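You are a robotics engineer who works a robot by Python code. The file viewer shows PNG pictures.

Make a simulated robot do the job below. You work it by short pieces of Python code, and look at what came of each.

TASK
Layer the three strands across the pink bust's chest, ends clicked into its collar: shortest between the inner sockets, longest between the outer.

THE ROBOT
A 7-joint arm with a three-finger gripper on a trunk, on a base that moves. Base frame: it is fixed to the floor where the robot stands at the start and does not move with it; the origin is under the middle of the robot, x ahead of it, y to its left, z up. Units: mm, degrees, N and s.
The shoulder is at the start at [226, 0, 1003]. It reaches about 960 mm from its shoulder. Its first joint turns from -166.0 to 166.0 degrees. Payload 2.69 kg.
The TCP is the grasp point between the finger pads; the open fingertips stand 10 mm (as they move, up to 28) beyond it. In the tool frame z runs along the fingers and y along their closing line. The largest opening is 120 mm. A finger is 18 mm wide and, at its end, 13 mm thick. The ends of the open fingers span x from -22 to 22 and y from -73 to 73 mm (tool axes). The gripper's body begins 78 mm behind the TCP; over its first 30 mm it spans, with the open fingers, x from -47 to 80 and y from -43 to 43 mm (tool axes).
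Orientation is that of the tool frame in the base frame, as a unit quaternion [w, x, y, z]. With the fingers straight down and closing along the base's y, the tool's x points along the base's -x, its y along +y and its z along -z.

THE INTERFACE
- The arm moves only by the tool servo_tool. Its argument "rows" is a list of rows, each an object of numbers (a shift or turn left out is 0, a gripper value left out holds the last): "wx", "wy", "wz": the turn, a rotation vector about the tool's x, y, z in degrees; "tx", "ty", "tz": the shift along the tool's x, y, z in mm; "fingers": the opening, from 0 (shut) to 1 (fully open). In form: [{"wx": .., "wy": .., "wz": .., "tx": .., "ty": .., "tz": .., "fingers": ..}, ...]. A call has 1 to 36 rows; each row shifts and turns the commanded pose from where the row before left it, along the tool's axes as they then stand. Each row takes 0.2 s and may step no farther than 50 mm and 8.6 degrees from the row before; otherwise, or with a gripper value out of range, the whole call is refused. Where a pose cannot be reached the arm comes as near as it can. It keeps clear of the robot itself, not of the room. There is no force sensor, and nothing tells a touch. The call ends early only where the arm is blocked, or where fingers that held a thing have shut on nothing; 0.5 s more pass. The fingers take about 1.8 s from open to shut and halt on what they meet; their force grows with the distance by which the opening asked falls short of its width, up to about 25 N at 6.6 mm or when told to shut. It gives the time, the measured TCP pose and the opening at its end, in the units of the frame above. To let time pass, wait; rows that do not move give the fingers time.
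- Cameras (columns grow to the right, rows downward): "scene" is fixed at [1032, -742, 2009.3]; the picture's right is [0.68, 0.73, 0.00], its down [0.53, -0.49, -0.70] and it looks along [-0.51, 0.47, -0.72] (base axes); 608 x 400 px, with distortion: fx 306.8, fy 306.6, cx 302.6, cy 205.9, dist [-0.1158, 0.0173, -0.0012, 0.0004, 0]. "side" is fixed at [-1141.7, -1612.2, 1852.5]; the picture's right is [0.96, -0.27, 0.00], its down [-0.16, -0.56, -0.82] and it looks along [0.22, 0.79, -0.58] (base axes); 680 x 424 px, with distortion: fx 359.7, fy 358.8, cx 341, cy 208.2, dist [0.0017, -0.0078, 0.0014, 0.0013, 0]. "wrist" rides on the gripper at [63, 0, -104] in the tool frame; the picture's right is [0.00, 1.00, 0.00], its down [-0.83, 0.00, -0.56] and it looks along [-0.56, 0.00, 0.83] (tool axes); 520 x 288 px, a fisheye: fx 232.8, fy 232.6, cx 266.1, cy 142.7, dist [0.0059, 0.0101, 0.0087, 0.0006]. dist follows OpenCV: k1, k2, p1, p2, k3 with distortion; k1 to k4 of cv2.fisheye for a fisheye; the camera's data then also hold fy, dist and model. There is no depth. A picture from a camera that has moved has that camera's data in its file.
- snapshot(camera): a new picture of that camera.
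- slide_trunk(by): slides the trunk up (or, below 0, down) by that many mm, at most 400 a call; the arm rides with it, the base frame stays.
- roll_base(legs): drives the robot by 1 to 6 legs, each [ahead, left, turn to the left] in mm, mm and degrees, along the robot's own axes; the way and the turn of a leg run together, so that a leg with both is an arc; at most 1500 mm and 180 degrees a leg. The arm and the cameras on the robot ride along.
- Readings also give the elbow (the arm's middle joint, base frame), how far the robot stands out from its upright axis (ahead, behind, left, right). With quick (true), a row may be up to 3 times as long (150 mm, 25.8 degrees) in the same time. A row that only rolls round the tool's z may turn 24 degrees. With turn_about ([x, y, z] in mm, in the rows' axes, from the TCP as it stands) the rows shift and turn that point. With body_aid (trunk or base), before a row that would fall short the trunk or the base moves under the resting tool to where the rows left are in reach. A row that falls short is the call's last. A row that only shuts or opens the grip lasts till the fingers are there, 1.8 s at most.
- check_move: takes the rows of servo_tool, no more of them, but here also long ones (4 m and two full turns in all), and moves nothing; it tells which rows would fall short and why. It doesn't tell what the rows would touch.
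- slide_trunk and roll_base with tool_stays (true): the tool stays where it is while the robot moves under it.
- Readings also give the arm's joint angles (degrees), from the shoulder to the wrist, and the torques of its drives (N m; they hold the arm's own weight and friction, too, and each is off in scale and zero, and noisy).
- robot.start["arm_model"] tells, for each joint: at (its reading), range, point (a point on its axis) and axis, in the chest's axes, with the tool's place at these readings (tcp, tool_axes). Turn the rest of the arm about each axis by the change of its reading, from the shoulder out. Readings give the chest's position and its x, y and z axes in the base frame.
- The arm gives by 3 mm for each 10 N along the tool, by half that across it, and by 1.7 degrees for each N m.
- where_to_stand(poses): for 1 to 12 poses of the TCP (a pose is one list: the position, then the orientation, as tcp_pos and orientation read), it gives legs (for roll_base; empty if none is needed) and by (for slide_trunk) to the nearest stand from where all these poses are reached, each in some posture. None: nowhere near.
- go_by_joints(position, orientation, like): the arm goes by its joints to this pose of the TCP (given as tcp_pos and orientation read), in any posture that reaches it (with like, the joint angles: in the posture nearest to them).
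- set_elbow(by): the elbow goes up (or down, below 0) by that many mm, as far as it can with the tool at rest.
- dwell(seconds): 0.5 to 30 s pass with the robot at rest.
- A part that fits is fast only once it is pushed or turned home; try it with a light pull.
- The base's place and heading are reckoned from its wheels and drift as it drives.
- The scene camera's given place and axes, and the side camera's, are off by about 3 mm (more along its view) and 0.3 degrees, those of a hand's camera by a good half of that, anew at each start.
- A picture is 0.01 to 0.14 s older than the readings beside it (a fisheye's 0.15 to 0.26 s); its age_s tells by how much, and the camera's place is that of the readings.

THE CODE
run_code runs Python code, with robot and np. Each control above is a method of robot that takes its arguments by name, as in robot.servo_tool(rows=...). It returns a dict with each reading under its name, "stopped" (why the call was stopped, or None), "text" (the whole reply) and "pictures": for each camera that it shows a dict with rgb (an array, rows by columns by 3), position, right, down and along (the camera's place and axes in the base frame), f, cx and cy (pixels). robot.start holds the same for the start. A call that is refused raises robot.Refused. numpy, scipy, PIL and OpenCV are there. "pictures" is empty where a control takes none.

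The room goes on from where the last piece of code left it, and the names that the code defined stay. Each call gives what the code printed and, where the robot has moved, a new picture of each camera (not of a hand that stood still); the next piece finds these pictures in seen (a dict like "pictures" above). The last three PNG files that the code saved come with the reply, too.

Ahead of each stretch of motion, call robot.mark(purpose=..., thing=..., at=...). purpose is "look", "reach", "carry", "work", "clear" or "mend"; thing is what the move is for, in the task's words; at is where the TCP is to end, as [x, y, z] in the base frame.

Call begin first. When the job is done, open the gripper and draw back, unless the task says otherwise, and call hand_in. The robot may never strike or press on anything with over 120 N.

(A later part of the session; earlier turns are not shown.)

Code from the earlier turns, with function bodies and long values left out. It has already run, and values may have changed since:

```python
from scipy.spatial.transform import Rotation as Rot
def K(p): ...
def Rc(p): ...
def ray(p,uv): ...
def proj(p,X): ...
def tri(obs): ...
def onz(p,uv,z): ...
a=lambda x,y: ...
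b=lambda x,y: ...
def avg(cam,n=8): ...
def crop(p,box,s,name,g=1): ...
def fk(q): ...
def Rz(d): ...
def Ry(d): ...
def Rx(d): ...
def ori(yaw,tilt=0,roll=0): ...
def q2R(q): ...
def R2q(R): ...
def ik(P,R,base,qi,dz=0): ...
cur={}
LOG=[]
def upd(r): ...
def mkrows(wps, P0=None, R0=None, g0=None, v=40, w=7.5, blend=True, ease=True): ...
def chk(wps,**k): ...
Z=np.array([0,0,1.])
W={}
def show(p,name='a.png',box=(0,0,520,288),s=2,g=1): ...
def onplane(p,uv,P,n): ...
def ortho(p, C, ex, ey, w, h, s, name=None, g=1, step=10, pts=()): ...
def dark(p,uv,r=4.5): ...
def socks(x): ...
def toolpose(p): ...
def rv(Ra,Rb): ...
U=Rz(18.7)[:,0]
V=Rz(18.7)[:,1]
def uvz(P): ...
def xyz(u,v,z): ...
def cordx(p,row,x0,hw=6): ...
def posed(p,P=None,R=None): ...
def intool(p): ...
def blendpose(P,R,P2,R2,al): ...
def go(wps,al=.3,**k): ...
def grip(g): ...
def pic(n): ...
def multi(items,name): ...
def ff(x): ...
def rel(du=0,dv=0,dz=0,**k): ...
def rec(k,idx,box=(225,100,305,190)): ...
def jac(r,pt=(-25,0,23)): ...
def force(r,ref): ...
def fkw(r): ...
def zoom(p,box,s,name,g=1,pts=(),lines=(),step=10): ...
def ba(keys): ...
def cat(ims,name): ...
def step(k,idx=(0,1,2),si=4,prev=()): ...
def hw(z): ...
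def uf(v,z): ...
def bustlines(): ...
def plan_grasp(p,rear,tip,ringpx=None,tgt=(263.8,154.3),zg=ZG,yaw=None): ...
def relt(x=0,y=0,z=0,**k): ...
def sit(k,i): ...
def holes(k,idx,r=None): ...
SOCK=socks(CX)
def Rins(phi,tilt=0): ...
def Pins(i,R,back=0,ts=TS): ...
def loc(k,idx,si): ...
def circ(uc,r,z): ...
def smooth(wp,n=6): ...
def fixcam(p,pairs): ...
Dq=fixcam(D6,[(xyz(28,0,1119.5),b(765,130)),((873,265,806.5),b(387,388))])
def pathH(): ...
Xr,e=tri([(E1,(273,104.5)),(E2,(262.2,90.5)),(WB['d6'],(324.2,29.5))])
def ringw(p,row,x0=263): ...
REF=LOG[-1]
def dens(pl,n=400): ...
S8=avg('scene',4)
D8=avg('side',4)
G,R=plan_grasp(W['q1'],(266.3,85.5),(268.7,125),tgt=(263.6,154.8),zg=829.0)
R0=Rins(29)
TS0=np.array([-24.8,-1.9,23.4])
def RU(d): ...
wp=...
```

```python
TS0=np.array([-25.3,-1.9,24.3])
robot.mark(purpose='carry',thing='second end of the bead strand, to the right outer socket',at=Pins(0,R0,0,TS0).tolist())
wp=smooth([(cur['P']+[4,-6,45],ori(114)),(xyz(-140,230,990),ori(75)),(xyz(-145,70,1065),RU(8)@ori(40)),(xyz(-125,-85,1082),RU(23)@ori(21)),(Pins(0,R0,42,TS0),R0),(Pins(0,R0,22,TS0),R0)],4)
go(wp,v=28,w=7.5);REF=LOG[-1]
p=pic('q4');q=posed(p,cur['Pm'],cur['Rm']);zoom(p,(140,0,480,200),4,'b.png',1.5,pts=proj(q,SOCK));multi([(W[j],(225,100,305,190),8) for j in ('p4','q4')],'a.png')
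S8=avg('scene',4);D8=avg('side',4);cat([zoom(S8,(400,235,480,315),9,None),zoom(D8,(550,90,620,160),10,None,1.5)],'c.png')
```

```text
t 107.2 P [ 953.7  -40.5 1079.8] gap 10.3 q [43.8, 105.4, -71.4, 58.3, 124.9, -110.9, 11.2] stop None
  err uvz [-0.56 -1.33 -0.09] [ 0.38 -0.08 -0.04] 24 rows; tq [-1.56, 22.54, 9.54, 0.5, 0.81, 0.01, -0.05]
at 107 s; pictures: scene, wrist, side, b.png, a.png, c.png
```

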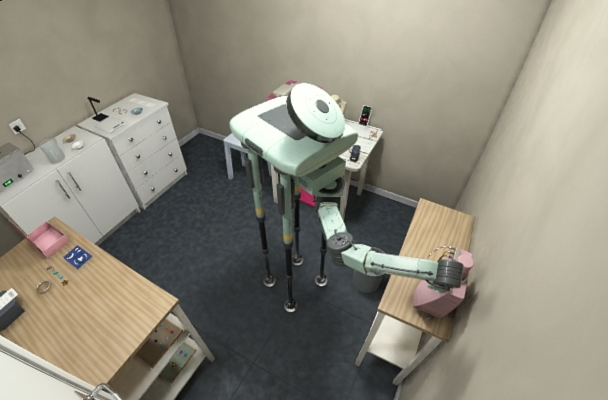

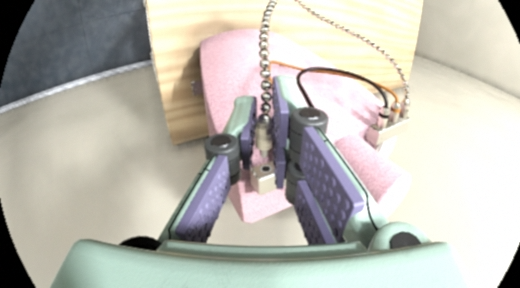

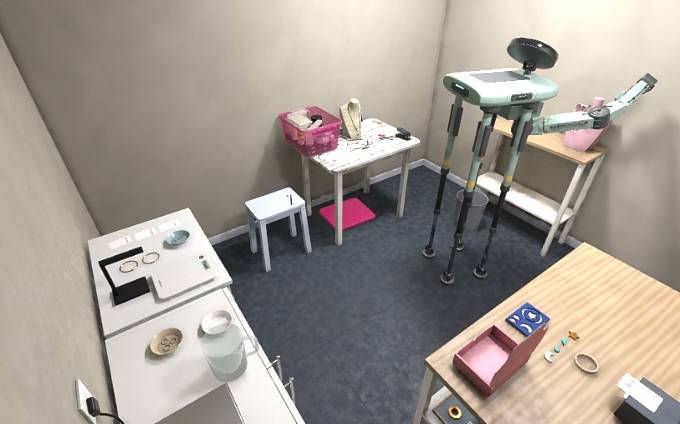

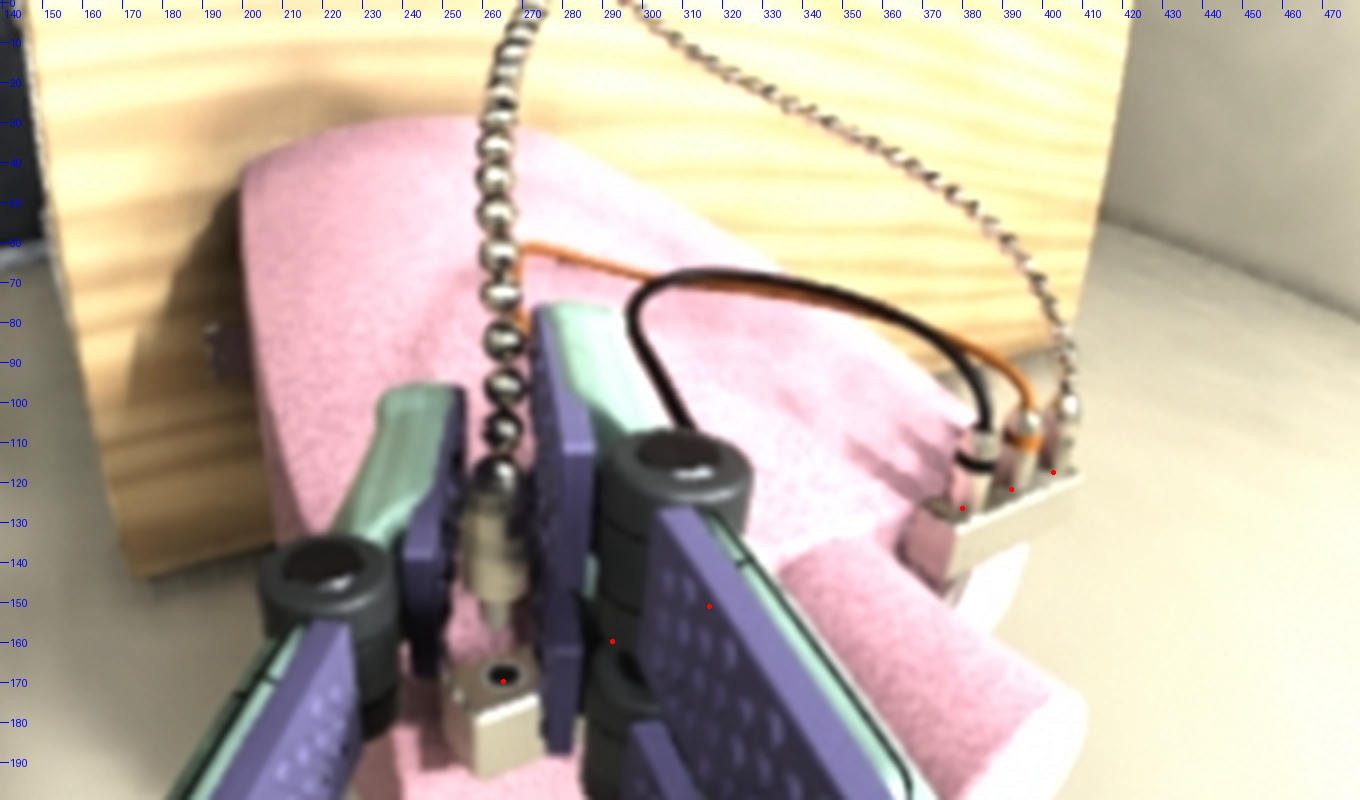

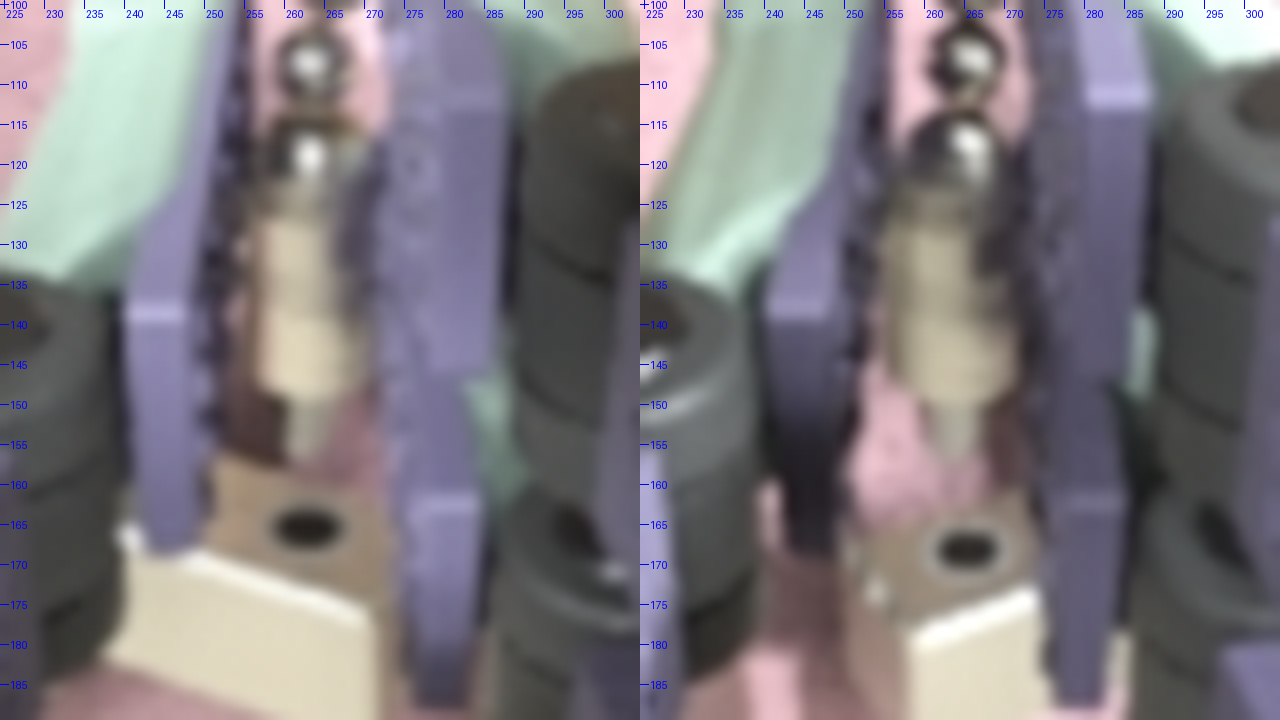

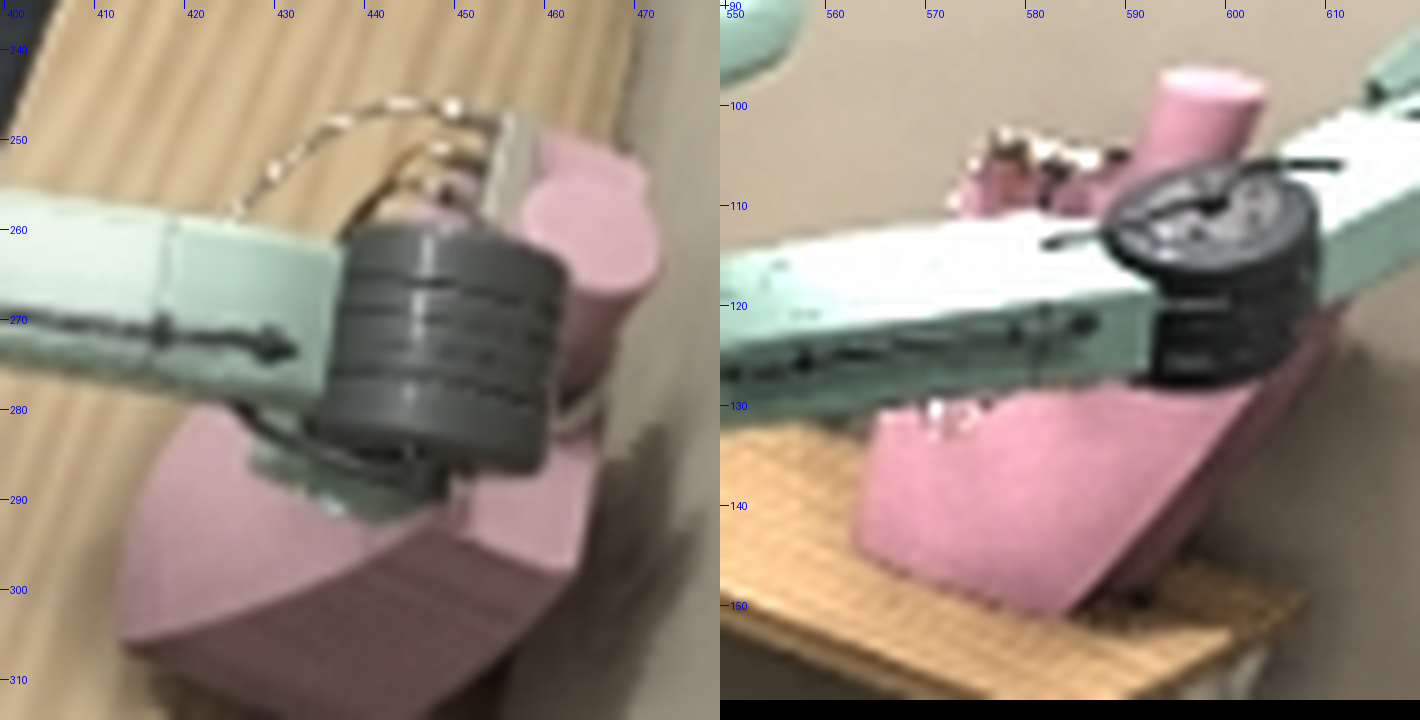

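```python
import time
ims=[]
for i in range(3):
    ims.append(zoom(robot.snapshot(camera='wrist')['pictures']['wrist'],(200,0,440,130),2,None,1.5));time.sleep(.25)
cat(ims,'a.png')
S8=avg('scene',4);D8=avg('side',4);cat([zoom(S8,(400,235,480,315),9,None),zoom(D8,(550,90,620,160),10,None,1.5)],'c.png')
p=pic('q4');Q4=posed(p,cur['Pm'],cur['Rm'])
X,e=tri([(Q4,(285,-4)),(Dq,(572,133))]);print(uvz(X),e)
X,e=tri([(Q4,(271,61)),(Dq,(583.5,128.5))]);print(uvz(X),e)
```

```text
[-125.39   11.46  918.8 ] [array([ 0.7, -0.1]), array([0.1, 0.1])]
[-48.44 -15.84 938.73] [array([ 2.9, -0.4]), array([0.4, 0.4])]
at 107 s; pictures: a.png, c.png
```

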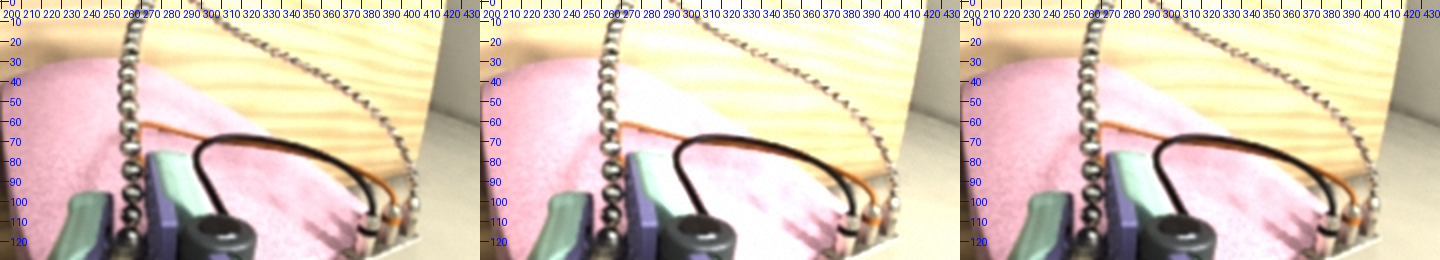

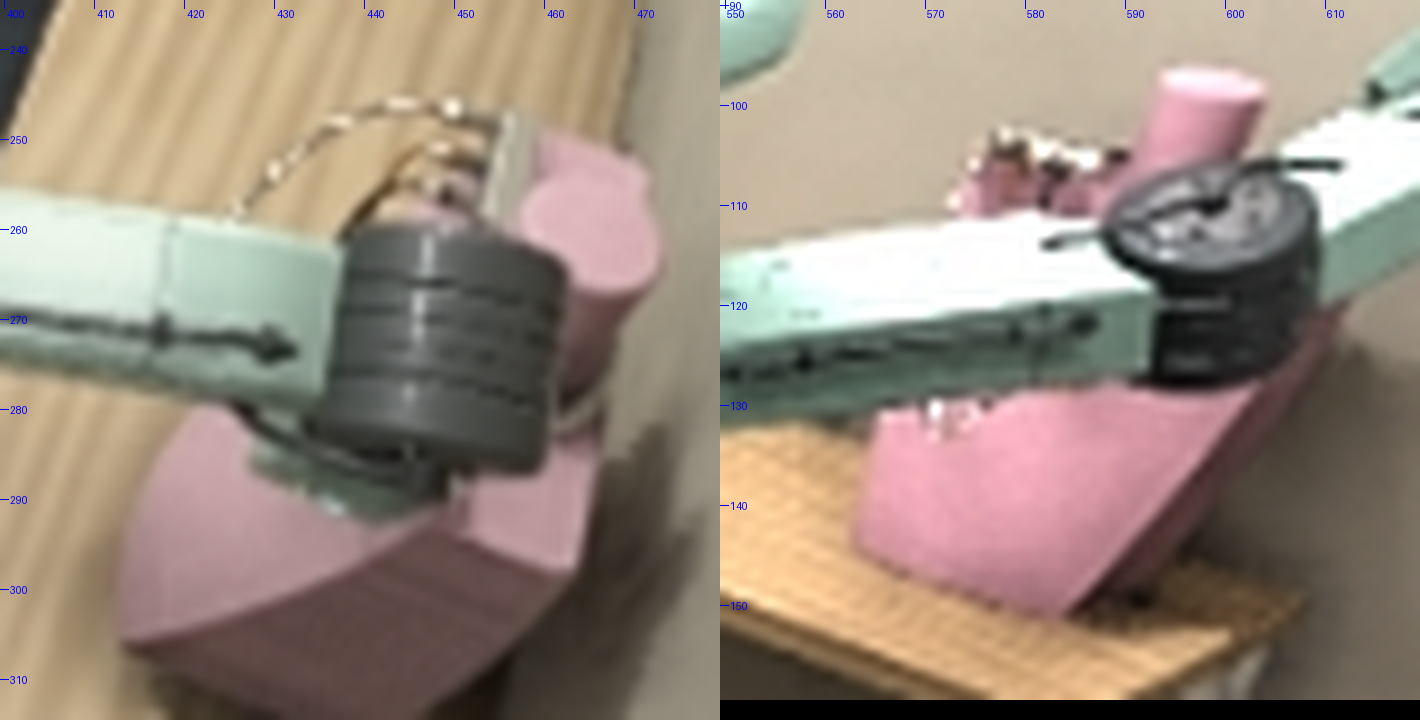

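```python
from scipy.optimize import minimize
def chest(v,z):
    t=np.clip((1050-z)/249,0,1);return -4-65*np.sin(t*np.pi/2)*(1-.12*np.sin(t*np.pi))+v**2*(.0012+.0016*t)
def rod(A,B,L,Lg,th0,gj=.75,N=36):
    # in (u,v,z); leaves A along -u, enters B along +u
    ds=L/N;r=np.array([0,-1.,0]);A=np.array(A,float);B=np.array(B,float)
    def shape(x):
        t=x.reshape(x.shape[:-1]+(N,3));n=np.linalg.norm(t,axis=-1,keepdims=True);t=t/n;return t,A+np.cumsum(t,-2)*ds,n
    def En(x):
        t,P,n=shape(x);one=np.ones(t.shape[:-2]+(1,1));T=np.concatenate([one*[-1,0,0],t,one*[1,0,0]],-2);a_,b_=T[...,:-1,:],T[...,1:,:]
        w=np.ones(N+1);w[[0,-1]]=2;EI=Lg**3
        Eb=EI/(2*ds)*(w*((a_-b_)**2).sum(-1)).sum(-1)
        ar=(2*np.arctan2(np.cross(a_,b_)@r,1+a_@r+b_@r+(a_*b_).sum(-1))).sum(-1)
        E=Eb+gj*EI/(2*L)*(th0+ar)**2+ds*(P[...,2]-1000).sum(-1)+100*((P[...,-1,:]-B)**2).sum(-1)+20*(np.clip(P[...,0]+2.5-chest(P[...,1],P[...,2]),0,None)**2).sum(-1)+1e3*((n-1)**2).sum((-1,-2))
        return E/1e4
    def fg(x):
        I=np.eye(len(x))*1e-5;return En(x),(En(x+I)-En(x-I))/2e-5
    s_=(np.arange(N)+.5)/N;x0=np.c_[-np.cos(np.pi*s_)**9,-.15-.6*np.sin(np.pi*s_)**3,-np.cos(np.pi*s_)*np.sin(np.pi*s_)**.5];x0/=np.linalg.norm(x0,axis=1)[:,None]
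    o=minimize(fg,x0.ravel(),jac=True,method='BFGS',options=dict(maxiter=500));return np.r_[[A],shape(o.x)[1]]
toW=lambda Q:np.array([xyz(*x) for x in Q])
Bq=uvz(cur['Pm']+cur['Rm']@[-1.5,-1.9,24.3]);print(Bq)
ims=[];ims2=[]
for th in (0,2*np.pi,-2*np.pi):
    Qb=rod((-28,92,1057.7),Bq,420,63,th);Qg=rod((-28,68,1057.7),(-28,-68,1057.7),305,22,th)
    print(th,Qb[np.argmin(Qb[:,2])],Qg[np.argmin(Qg[:,2])])
    ims.append(zoom(Q4,(240,0,420,130),3,None,1.5,lines=[proj(Q4,toW(Q)) for Q in(Qb,Qg)]))
    Dq8=dict(Dq,rgb=D8['rgb']);ims2.append(zoom(Dq8,(555,95,615,155),8,None,1.5,lines=[proj(Dq8,toW(Q)) for Q in(Qb,Qg)]))
cat(ims,'a.png');cat(ims2,'b.png')
```

```text
[ -50.29  -93.24 1057.58]
0 [-97.95   1.91 913.22] [-43.95   0.38 936.59]
6.283185307179586 [-93.49 -11.36 912.72] [-44.03  -0.51 936.59]
-6.283185307179586 [-94.98  14.71 913.04] [-44.04   1.29 936.59]
at 107 s; pictures: a.png, b.png
```

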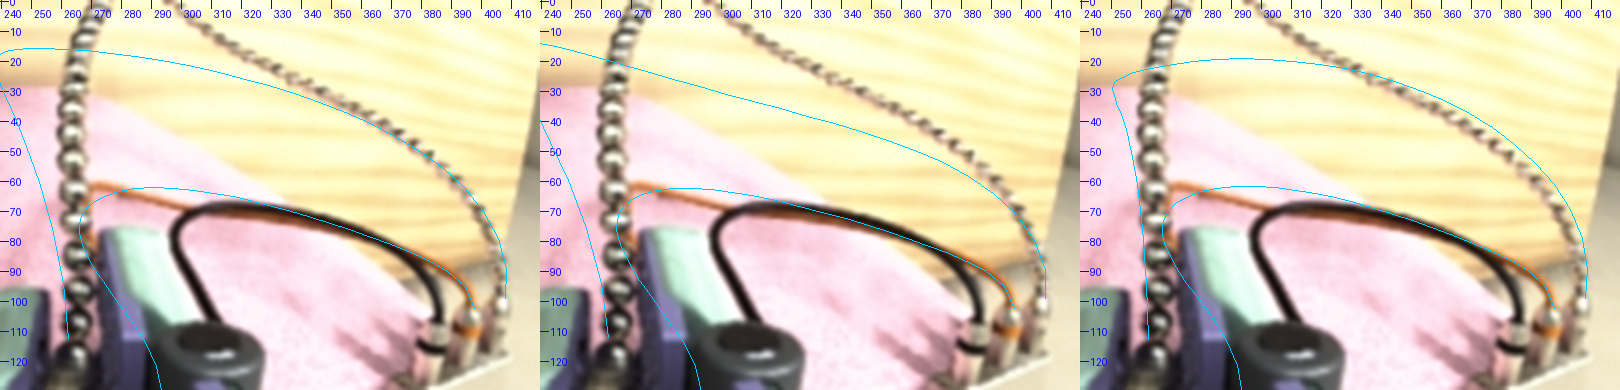

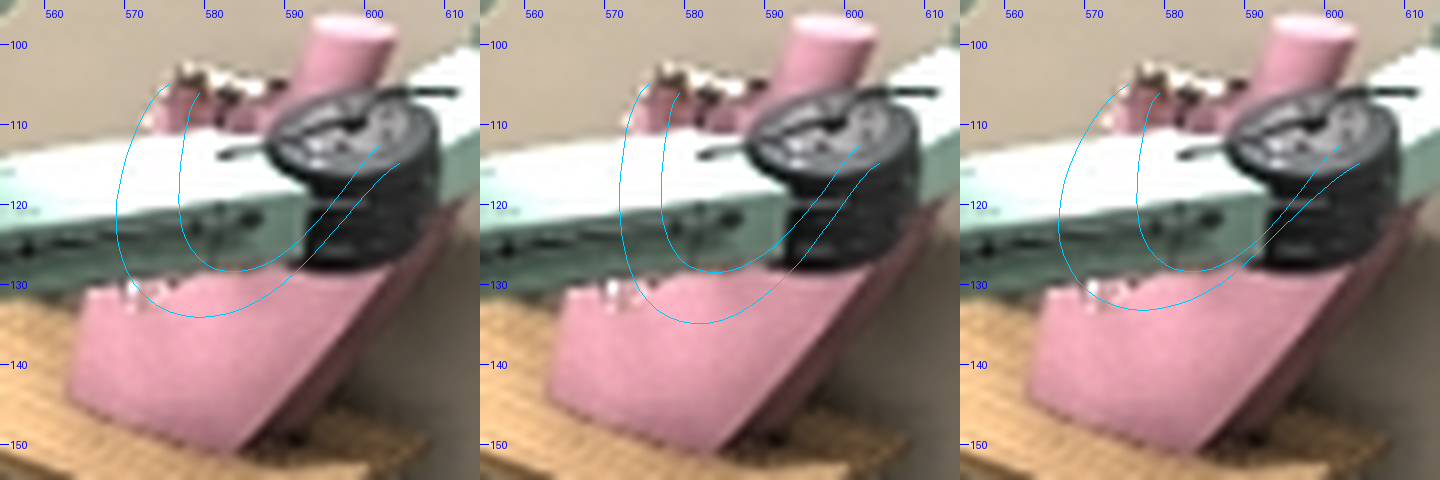

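```python
s=loc('q4',[0],0)
corr=np.array([0,s[1]+1.6,s[2]-24.2]);print(corr)
assert np.linalg.norm(corr)<3
robot.mark(purpose='work',thing='press the bead end into the right outer socket and try it',at=Pins(0,R0,0,TS0).tolist())
P=cur['P']+cur['R']@corr;fw=-s[0]-25.3
go([(P+5*U,cur['R']),(P+(fw+4)*U,cur['R'])],al=0,v=4.5)
force(LOG[-1],REF);pic('q5');multi([(W[j],(225,100,305,190),6) for j in ('q4','q5','e10')],'a.png')
```

```text
{0: (array([265.46, 168.33]), array([ 0.13, -1.49]))}
collar [ 965.5    72.95 1057.77   18.71   43.94   24.  ] sd [0.26 0.18 0.29 0.07 0.12 0.06] cost 34.66640729532276
socket in tool [-47.    -0.46  25.54] axis in tool [-1. -0.  0.]
[0.   1.14 1.34]
t 109.3 P [ 975.7  -31.2 1080.1] gap 10.3 q [38.2, 105.8, -72.5, 50.0, 123.0, -112.9, 8.6] stop None
  err uvz [-2.85 -0.7   1.12] [-0.18  0.66  0.15] 8 rows; tq [-3.55, 23.97, 9.1, -0.36, 0.66, 1.75, -0.1]
force on hand uvz [-6.78  0.15 -1.05] resid [-0.7   1.02 -1.02 -0.33 -0.   -0.03 -0.04]
at 109 s; pictures: scene, wrist, side, a.png
```

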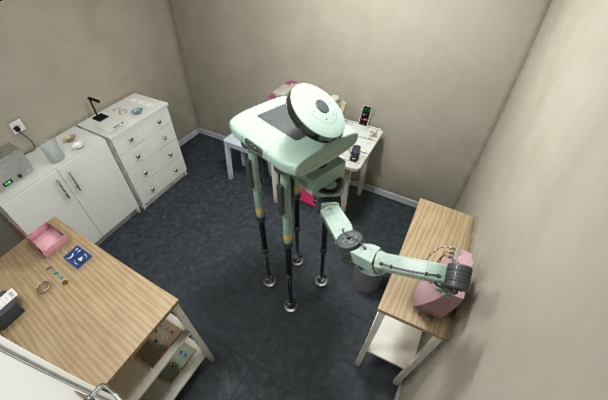

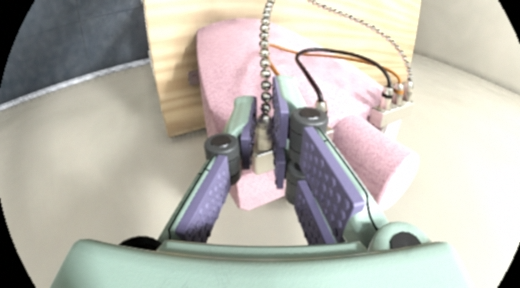

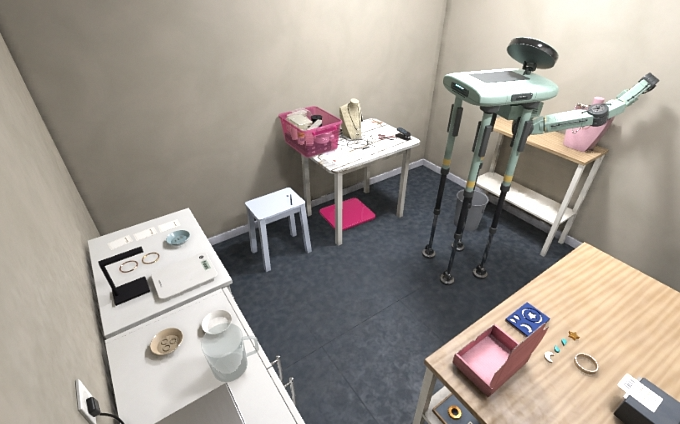

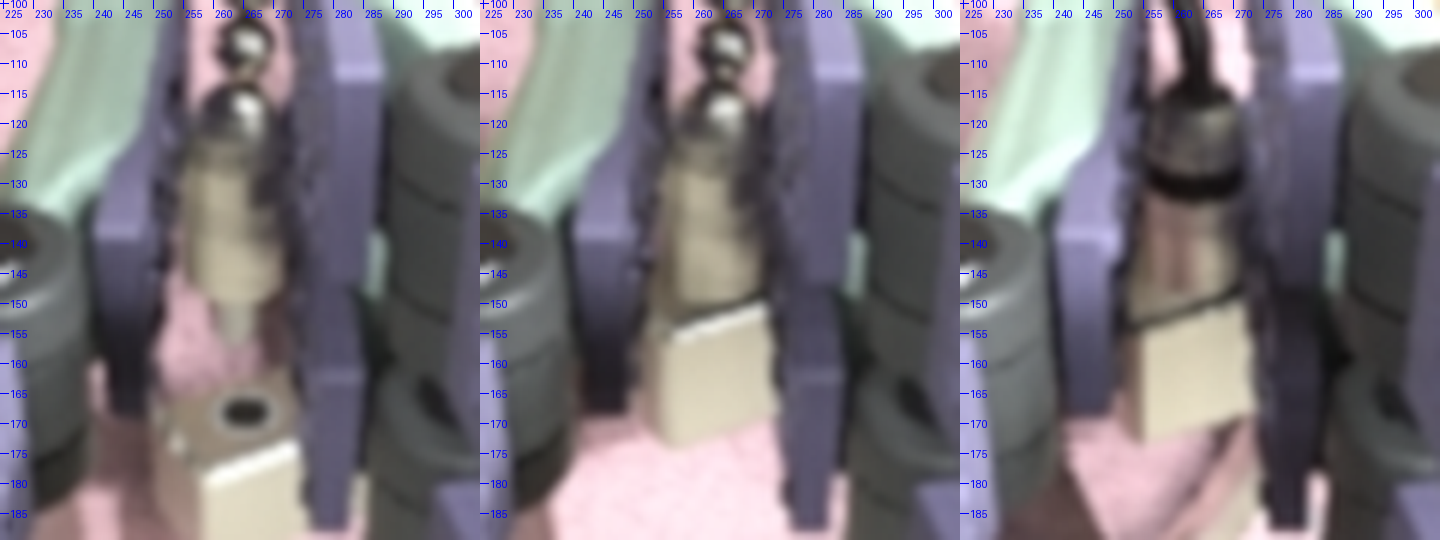

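```python
rel(2.3);force(LOG[-1],REF)
rel(-7.3,v=4);force(LOG[-1],REF);pic('q6');multi([(W[j],(225,100,305,190),6) for j in ('q5','q6','e10')],'a.png')
```

```text
t 109.8 P [ 975.9  -31.3 1080.3] gap 10.3 q [37.6, 105.8, -72.6, 49.1, 122.8, -113.5, 8.1] stop None
  err uvz [-5.12 -1.08  1.12] [-0.14  1.05  0.16] 1 rows; tq [-4.04, 25.04, 9.24, -0.44, 0.39, 3.21, -0.09]
force on hand uvz [-12.29   0.95  -2.18] resid [-0.52  1.64 -1.35  0.2  -0.06 -0.   -0.03]
t 110.4 P [ 975.3  -31.2 1079.8] gap 10.3 q [39.2, 105.5, -71.8, 51.7, 122.9, -112.0, 9.3] stop None
  err uvz [ 1.48 -0.74  0.45] [-0.19 -0.05  0.15] 2 rows; tq [-0.99, 23.07, 8.95, 1.45, 1.33, -1.3, -0.02]
force on hand uvz [ 5.37 -1.34  0.13] resid [ 0.23  0.49 -0.55  0.19  0.04  0.03  0.06]
at 110 s; pictures: scene, wrist, side, a.png
```

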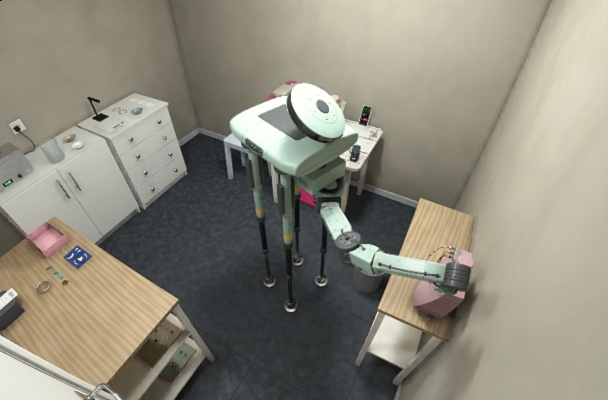

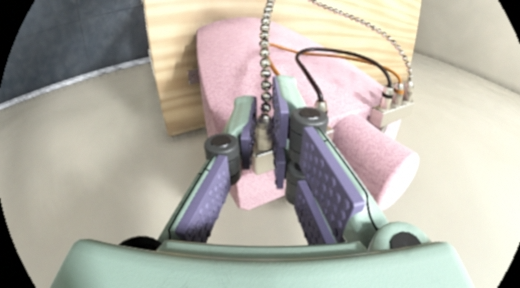

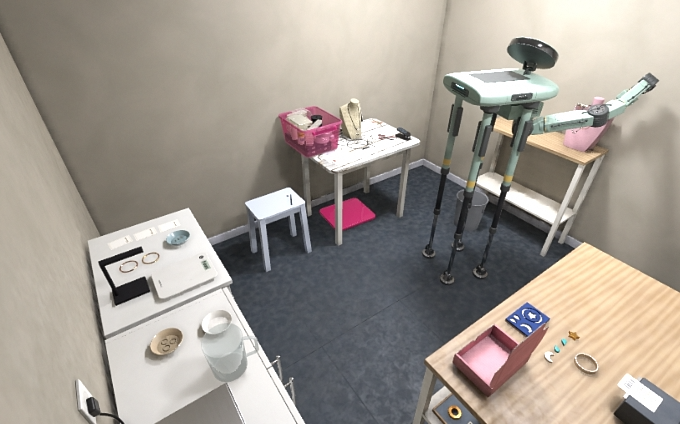

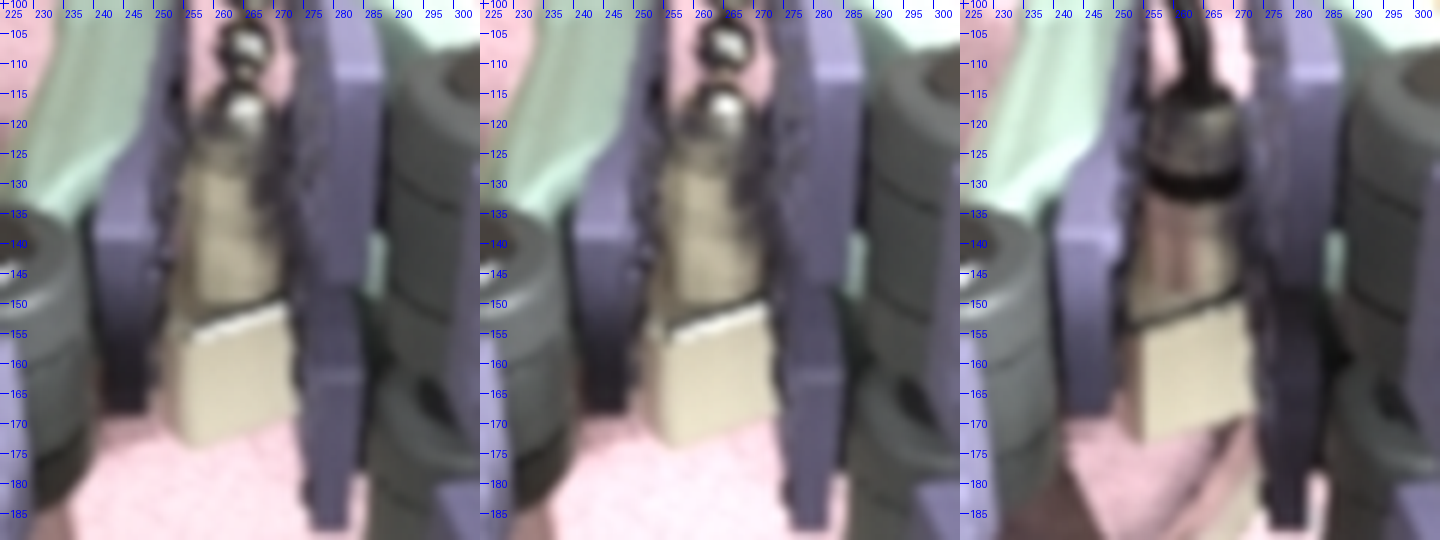

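```python
PF=xyz(-185,0,1075)
robot.mark(purpose='clear',thing='the three strands on the pink bust',at=PF.tolist())
go([(cur['P']+1.3*U,cur['R'],16.5)],al=0)
wp=smooth([(cur['P']-24*cur['R'][:,2]-5*U,Rins(26)),(xyz(-85,-85,1112),RU(16)@ori(18.7,10),40),(PF,ori(18.7,32),120)],4)
chk(wp);go(wp,v=32,w=7.5)
p=pic('f1');F1=posed(p,cur['Pm'],cur['Rm']);zoom(p,(130,0,400,200),5,'a.png',1.3)
S9=avg('scene',4);D9=avg('side',4);cat([zoom(S9,(400,235,480,315),9,None),zoom(D9,(550,90,620,160),10,None,1.5)],'c.png')
```

```text
t 111.2 P [ 972.9  -31.5 1078.6] gap 16.5 q [39.2, 105.4, -71.8, 51.7, 122.9, -112.1, 9.1] stop None
  err uvz [-1.3  -0.3  -1.06] [-0.18 -0.04 -0.02] 1 rows; tq [-2.21, 23.74, 8.62, 0.33, 0.88, -0.13, -0.09]
9 every row is in reach
t 113.7 P [ 793.4   15.5 1074.4] gap 119.8 q [78.1, 109.4, -53.4, 129.6, 107.2, -79.2, 43.5] stop None
  err uvz [-0.9   0.88 -0.75] [-0.12  0.14  0.06] 10 rows; tq [-2.16, 11.62, 8.91, -5.3, -0.51, 0.43, -0.06]
at 114 s; pictures: scene, wrist, side, a.png, c.png
```

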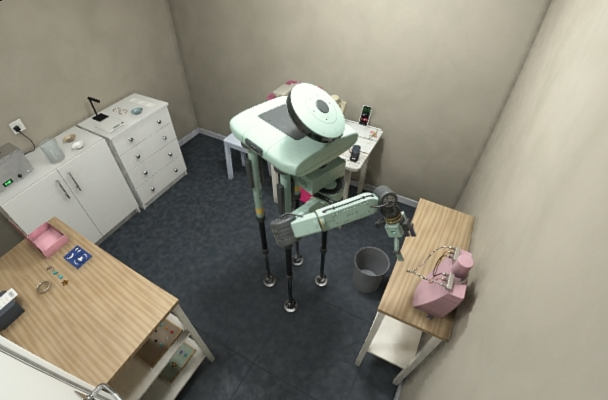

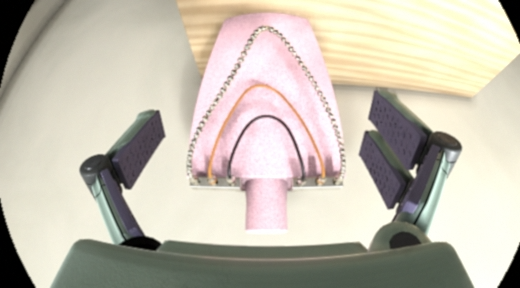

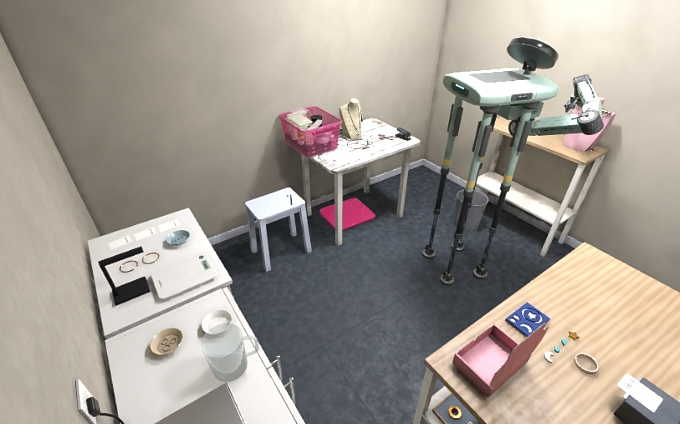

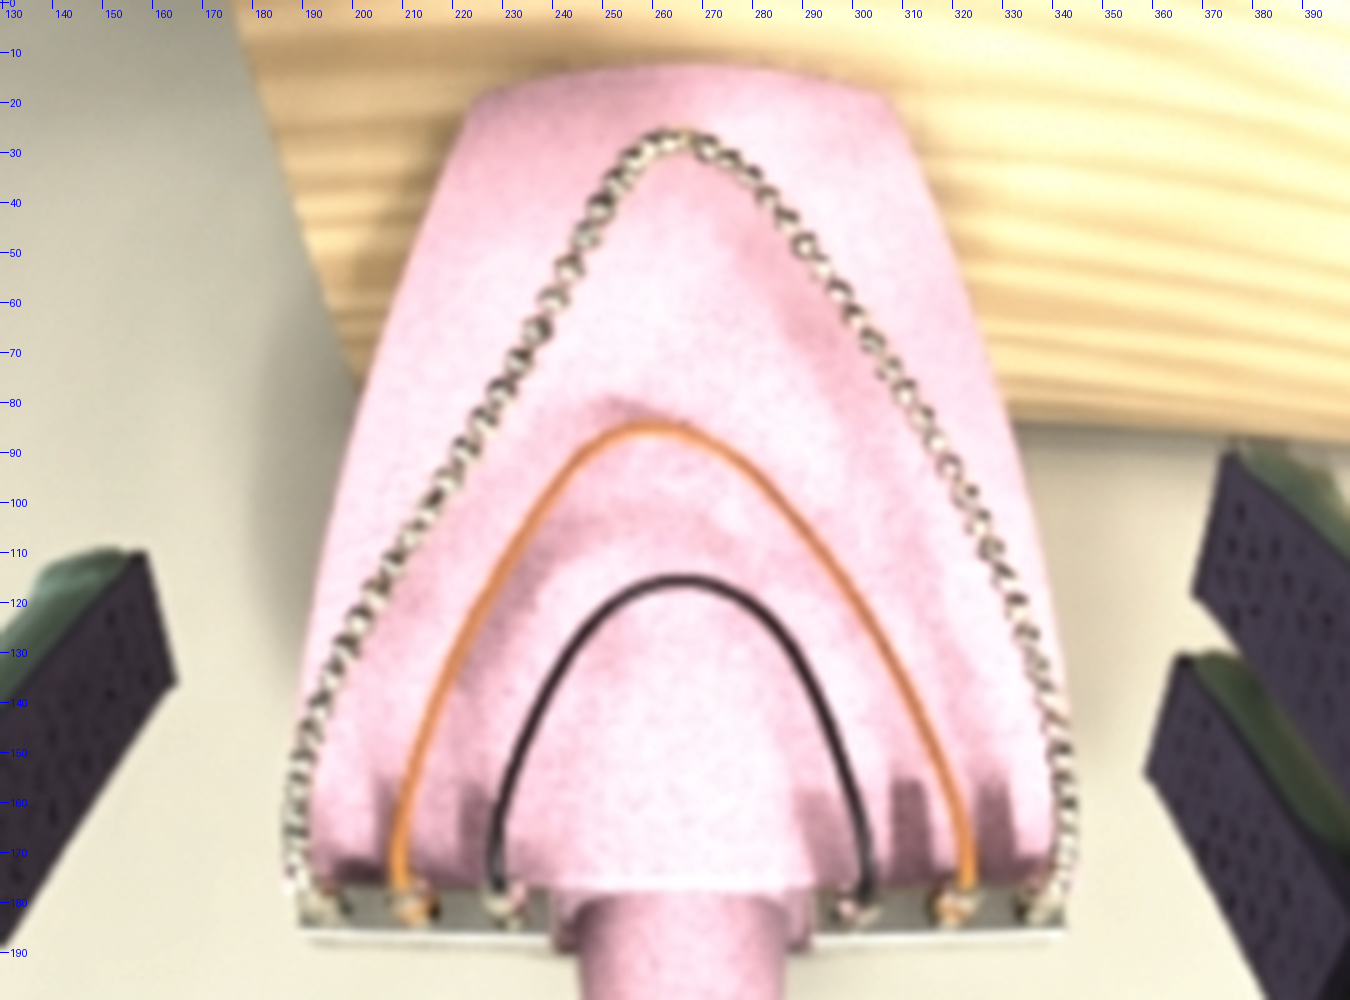

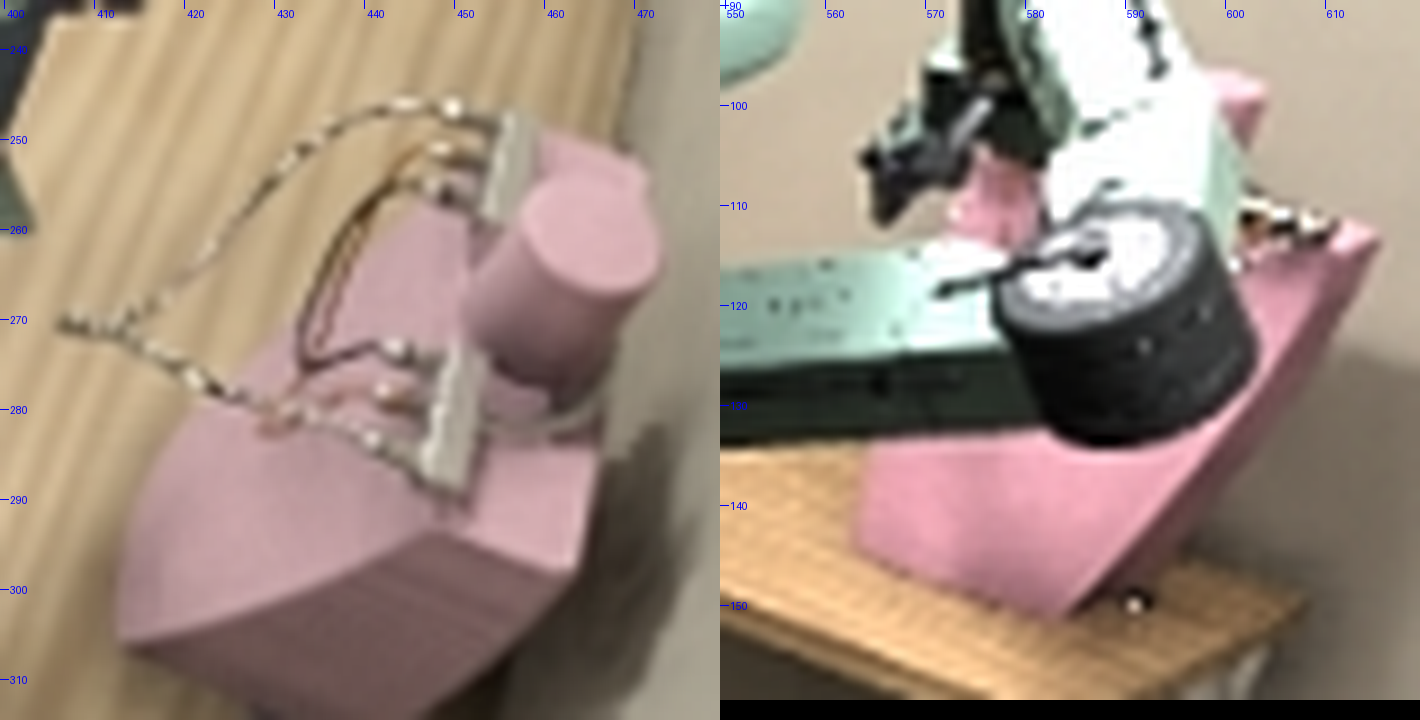

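```python
Sq=fixcam(S9,[(xyz(28,0,1119.5),a(668,530)),(Xr,(418.3,294.1))])
def recon(wl,sl,stepn=20):
    wl=dens(wl);sl=dens(sl);out=[]
    for j in range(0,400,stepn):
        d_=ray(F1,wl[j]);Xs=F1['position']+np.arange(200,400,.5)[:,None]*d_;sub=sl[max(0,j-70):j+70]
        dd=np.linalg.norm(proj(Sq,Xs)[:,None]-sub[None],axis=2).min(1);X=uvz(Xs[np.argmin(dd)]);out.append(X);print(X.round(),'off chest',round(chest(X[1],X[2])-X[0]),round(dd.min(),1))
    return np.array(out)
print('beads');QB=recon([(340,179),(342,160),(336,128),(322,97),(305,69),(290,47),(277,33),(264,27),(253,35),(243,55),(228,82),(212,106),(197,132),(189,158),(190,179)],[(449,246.5),(443,246),(436,248.5),(430,255),(423,262),(416,269),(411,271),(406,270.3),(408,271),(414,272.5),(421,276.5),(428,279.5),(435,281),(441,283.3)])
print('gold',uvz(tri([(F1,(259,85)),(Sq,(428.3,282.3))])[0]),'dark',uvz(tri([(F1,(266,115.5)),(Sq,(433,273.5))])[0]),'bead',[uvz(x) if i==0 else x for i,x in enumerate(tri([(F1,(264,27)),(Sq,(406.5,270.5))]))])
```

```text
px offset [array([-1.36, -1.15]), array([-0.85, -1.04])]
beads
[ -31.   90. 1060.] off chest 37 0.0
[ -57.   86. 1046.] off chest 60 0.1
[ -68.   83. 1029.] off chest 64 0.1
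[ -73.   78. 1011.] off chest 63 0.1
[-78.  72. 992.] off chest 60 0.0
[-84.  63. 976.] off chest 60 0.1
[-91.  53. 960.] off chest 61 0.1
[-98.  43. 943.] off chest 61 0.1
[-106.   32.  927.] off chest 64 0.1
[-118.   18.  918.] off chest 72 0.1
[-142.    1.  930.] off chest 99 0.0
[-143.  -13.  948.] off chest 105 0.0
[-135.  -20.  963.] off chest 101 0.1
[-124.  -28.  973.] off chest 94 0.1
[-118.  -37.  987.] off chest 93 0.1
[-112.  -46. 1000.] off chest 92 0.1
[-103.  -57. 1012.] off chest 89 0.0
[ -91.  -67. 1022.] off chest 82 0.0
[ -76.  -78. 1034.] off chest 73 0.1
[ -59.  -85. 1047.] off chest 62 0.1
gold [-44.11  -9.94 929.27] dark [-44.48   0.41 979.48] bead [array([-141.42,   -0.49,  930.5 ]), [array([0.4, 0.6]), array([-0.2,  0.1])]]
at 114 s; pictures: none, as the robot has not moved
```

```python
WL=dens([(340,179),(342,160),(336,128),(322,97),(305,69),(290,47),(277,33),(264,27),(253,35),(243,55),(228,82),(212,106),(197,132),(189,158),(190,179)],60)
SL=dens([(449,246.5),(443,246),(436,248.5),(430,255),(423,262),(416,269),(411,271),(406,270.3),(408,271),(414,272.5),(421,276.5),(428,279.5),(435,281),(441,283.3)],60)
def score(Q):
    Qd=toW(dens(Q,200));return [round(float(np.sqrt((np.linalg.norm(proj(c,Qd)[None]-l[:,None],axis=2).min(1)**2).mean())),1) for c,l in((F1,WL),(Sq,SL))]
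res={};t0=time.time()
for turns,gj in [(0,1),(1,1),(1,2),(1,4),(1,10),(2,1),(2,2),(-1,4),(-1,10)]:
    Q=rod((-28,92,1057.7),(-28,-92,1057.7),420,66,turns*2*np.pi,gj,N=30);res[turns,gj]=Q
    print(turns,gj,Q[np.argmin(Q[:,2])],Q[np.argmin(Q[:,0])],score(Q),round(time.time()-t0))
ks=[(0,1),(1,2),(1,4),(2,1),(-1,4)]
cat([zoom(F1,(180,0,350,200),2,None,1.3,lines=[proj(F1,toW(res[k]))]) for k in ks],'a.png')
cat([zoom(Sq,(400,235,465,305),5,None,lines=[proj(Sq,toW(res[k]))]) for k in ks],'b.png')
print(np.linalg.norm(np.diff(np.r_[QB,[[-28,-92,1057.7]]],axis=0),axis=1).sum())
```

```text
0 1 [-92.1    0.49 914.93] [-92.1    0.49 914.93] [10.6, 4.3] 0
1 1 [-84.06 -18.46 914.17] [-93.78 -75.11 948.12] [17.5, 6.4] 0
1 2 [-69.04 -45.41 916.66] [-93.77 -86.39 961.45] [30.6, 10.0] 0
1 4 [-59.75 -63.96 930.9 ] [-96.35 -67.56 964.53] [46.1, 8.7] 0
1 10 [-77.25  -1.33 926.95] [-77.25  -1.33 926.95] [25.6, 6.6] 1
2 1 [-63.56 -49.41 921.16] [-97.11 -83.55 963.41] [36.7, 9.8] 1
2 2 [ -80.12 -135.9  1025.48] [ -80.12 -135.9  1025.48] [89.7, 12.7] 1
-1 4 [-61.    63.94 930.66] [-96.44  67.7  965.72] [42.6, 8.9] 1
-1 10 [-77.38  -1.71 926.82] [-77.38  -1.71 926.82] [25.5, 6.6] 1
431.5877105511913
at 114 s; pictures: a.png, b.png
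```

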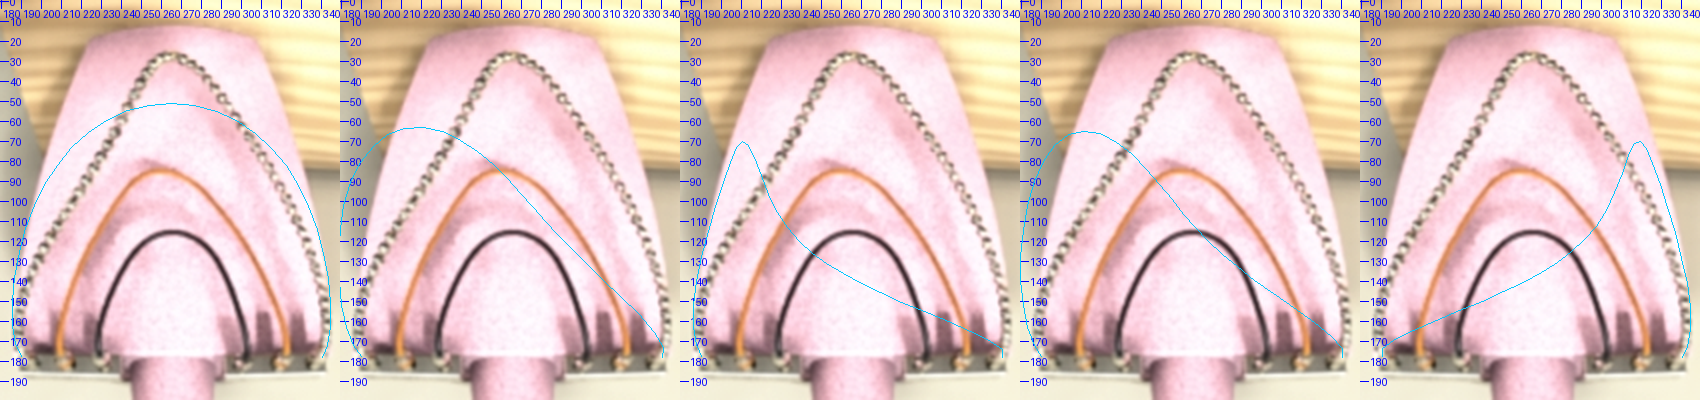

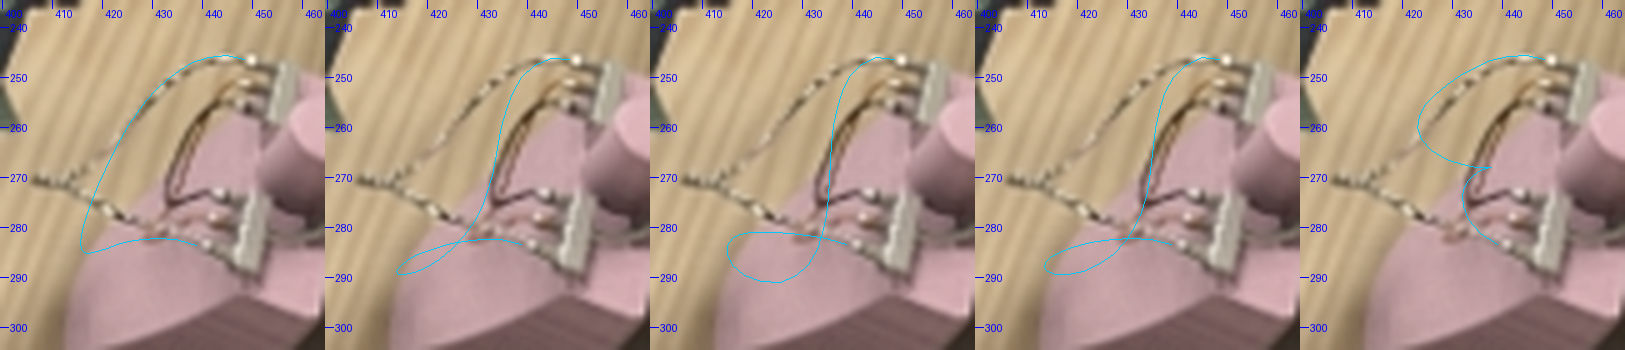

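```python
def expm(w):
    th=np.linalg.norm(w,axis=-1)[...,None,None]+1e-12;Kx=np.zeros(w.shape+(3,))
    Kx[...,0,1]=-w[...,2];Kx[...,0,2]=w[...,1];Kx[...,1,2]=-w[...,0];Kx=Kx-np.swapaxes(Kx,-1,-2);Kx=Kx/th
    return np.eye(3)+np.sin(th)*Kx+(1-np.cos(th))*Kx@Kx
N=30
tab=np.array([(-95,38),(-60,46),(-20,58),(20,71),(55,74),(85,66),(99,47),(93,22),(70,7),(40,0),(0,-2),(-50,-3),(-88,-4)])[:,::-1]
tb=dens(tab,N+1);hd=np.unwrap(np.arctan2(*np.diff(tb,axis=0).T[::-1]));K0=np.zeros((N+1,3));K0[1:-1,2]=np.diff(hd);print(np.degrees(K0[:,2]).round())
def krod(A,RA,B,RB,L,Lg,gj,K0,w0,kc=20):
    ds=L/N;A=np.array(A,float);B=np.array(B,float);wt=np.ones((N+1,1));wt[[0,-1]]=2;wt=wt*[gj,1,1]
    def shape(x):
        w=x.reshape(x.shape[:-1]+(N+1,3));E=expm(w);R=RA;ts=[]
        for i in range(N+1):
            R=R@E[...,i,:,:];ts.append(R[...,:,0])
        return w,A+ds*np.cumsum(np.stack(ts[:-1],-2),-2),R
    def En(x):
        w,P,R=shape(x)
        return (Lg**3/(2*ds)*(wt*(w-K0)**2).sum((-1,-2))+ds*(P[...,2]-1000).sum(-1)+60*((P[...,-1,:]-B)**2).sum(-1)+2e5*((R-RB)**2).sum((-1,-2))
          +kc*((np.clip(P[...,0]+3-chest(P[...,1],P[...,2]),0,None))**2).sum(-1)+20*(np.clip(804-P[...,2],0,None)**2).sum(-1))/1e5
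    I=np.eye(3*N+3)*1e-5
    o=minimize(lambda x:(En(x),(En(x+I)-En(x-I))/2e-5),w0.ravel(),jac=True,method='BFGS',options=dict(maxiter=400))
    return np.r_[[A],shape(o.x)[1]],o.x.reshape(-1,3),o.fun
def init(Q,RA,RB,turns,side=0):
    T=np.diff(dens(Q,N+1),axis=0);T/=np.linalg.norm(T,axis=1)[:,None];T=np.r_[T,[RB[:,0]]];F_=[RA]
    for t in T:
        c=np.cross(F_[-1][:,0],t);s_=np.linalg.norm(c);F_.append(expm(c/(s_+1e-12)*np.arctan2(s_,F_[-1][:,0]@t))@F_[-1])
    tw=Rot.from_matrix(F_[-1].T@RB).as_rotvec()[0]+2*np.pi*turns;f=np.linspace(0,1,N+2)
    if side: f=np.clip(2.4*f,0,1) if side<0 else np.clip(2.4*f-1.4,0,1)
    F_=[M@Rx(np.degrees(tw*g)) for M,g in zip(F_,f)]
    return np.array([Rot.from_matrix(F_[i].T@F_[i+1]).as_rotvec() for i in range(N+1)])
A_=(-28,92,1057.7);B_=(-28,-92,1057.7);RA=Rx(-27)@Rz(180);RB=Rx(29);Qobs=np.r_[[A_],QB[1:],[B_]]
res={};t0=time.time()
for turns,side in [(0,0),(1,-1),(1,1),(-1,-1),(-1,1)]:
  for gj in (.4,1):
    Q,w,E=krod(A_,RA,B_,RB,425,68,gj,K0,init(Qobs,RA,RB,turns,side));res[turns,side,gj]=(Q,w)
    print(turns,side,gj,Q[np.argmin(Q[:,2])],Q[np.argmin(Q[:,0])],score(Q),np.degrees([w[:15,0].sum(),w[15:,0].sum()]).round(),round(E,2),round(time.time()-t0))
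```

```text
[ 0. -1. -1. -1. -2. -2. -1.  2.  5.  6.  6.  7. 13. 20. 25. 30. 26. 23. 14.  7.  6.  4.  3.  1. -0. -0. -0. -0. -0. -0.  0.]
0 0 0.4 [-93.98   1.73 902.05] [-93.98   1.73 902.05] [5.6, 4.0] [-9. 11.] 0.01 0
0 0 1 [-93.55   1.77 901.92] [-93.55   1.77 901.92] [5.6, 4.0] [-8.  9.] 0.01 0
1 -1 0.4 [-92.16  -9.62 904.7 ] [-110.2    20.59  922.91] [4.7, 2.8] [309.   2.] 0.11 1
1 -1 1 [-110.86  -12.83  914.02] [-125.75   -2.01  933.69] [10.0, 2.5] [251.   2.] 0.23 1
1 1 0.4 [-79.94  14.04 904.88] [-98.5   51.09 936.73] [14.1, 3.8] [-40. 315.] 0.12 1
1 1 1 [-64.74  13.33 922.27] [-94.13  39.59 956.55] [23.6, 5.2] [-58. 216.] 0.22 2
-1 -1 0.4 [-80.12 -11.81 904.76] [-99.25 -41.37 923.04] [17.7, 6.8] [-299.   27.] 0.12 2
-1 -1 1 [-62.54 -10.33 922.33] [-92.68 -35.48 955.58] [25.7, 6.0] [-201.   49.] 0.22 3
-1 1 0.4 [-101.22    1.04  905.51] [-112.23  -17.78  922.6 ] [5.3, 3.9] [  13. -321.] 0.11 3
-1 1 1 [-110.76   15.39  915.31] [-127.07    4.75  933.88] [8.0, 2.1] [  15. -264.] 0.23 3
at 114 s; pictures: none, as the robot has not moved
```

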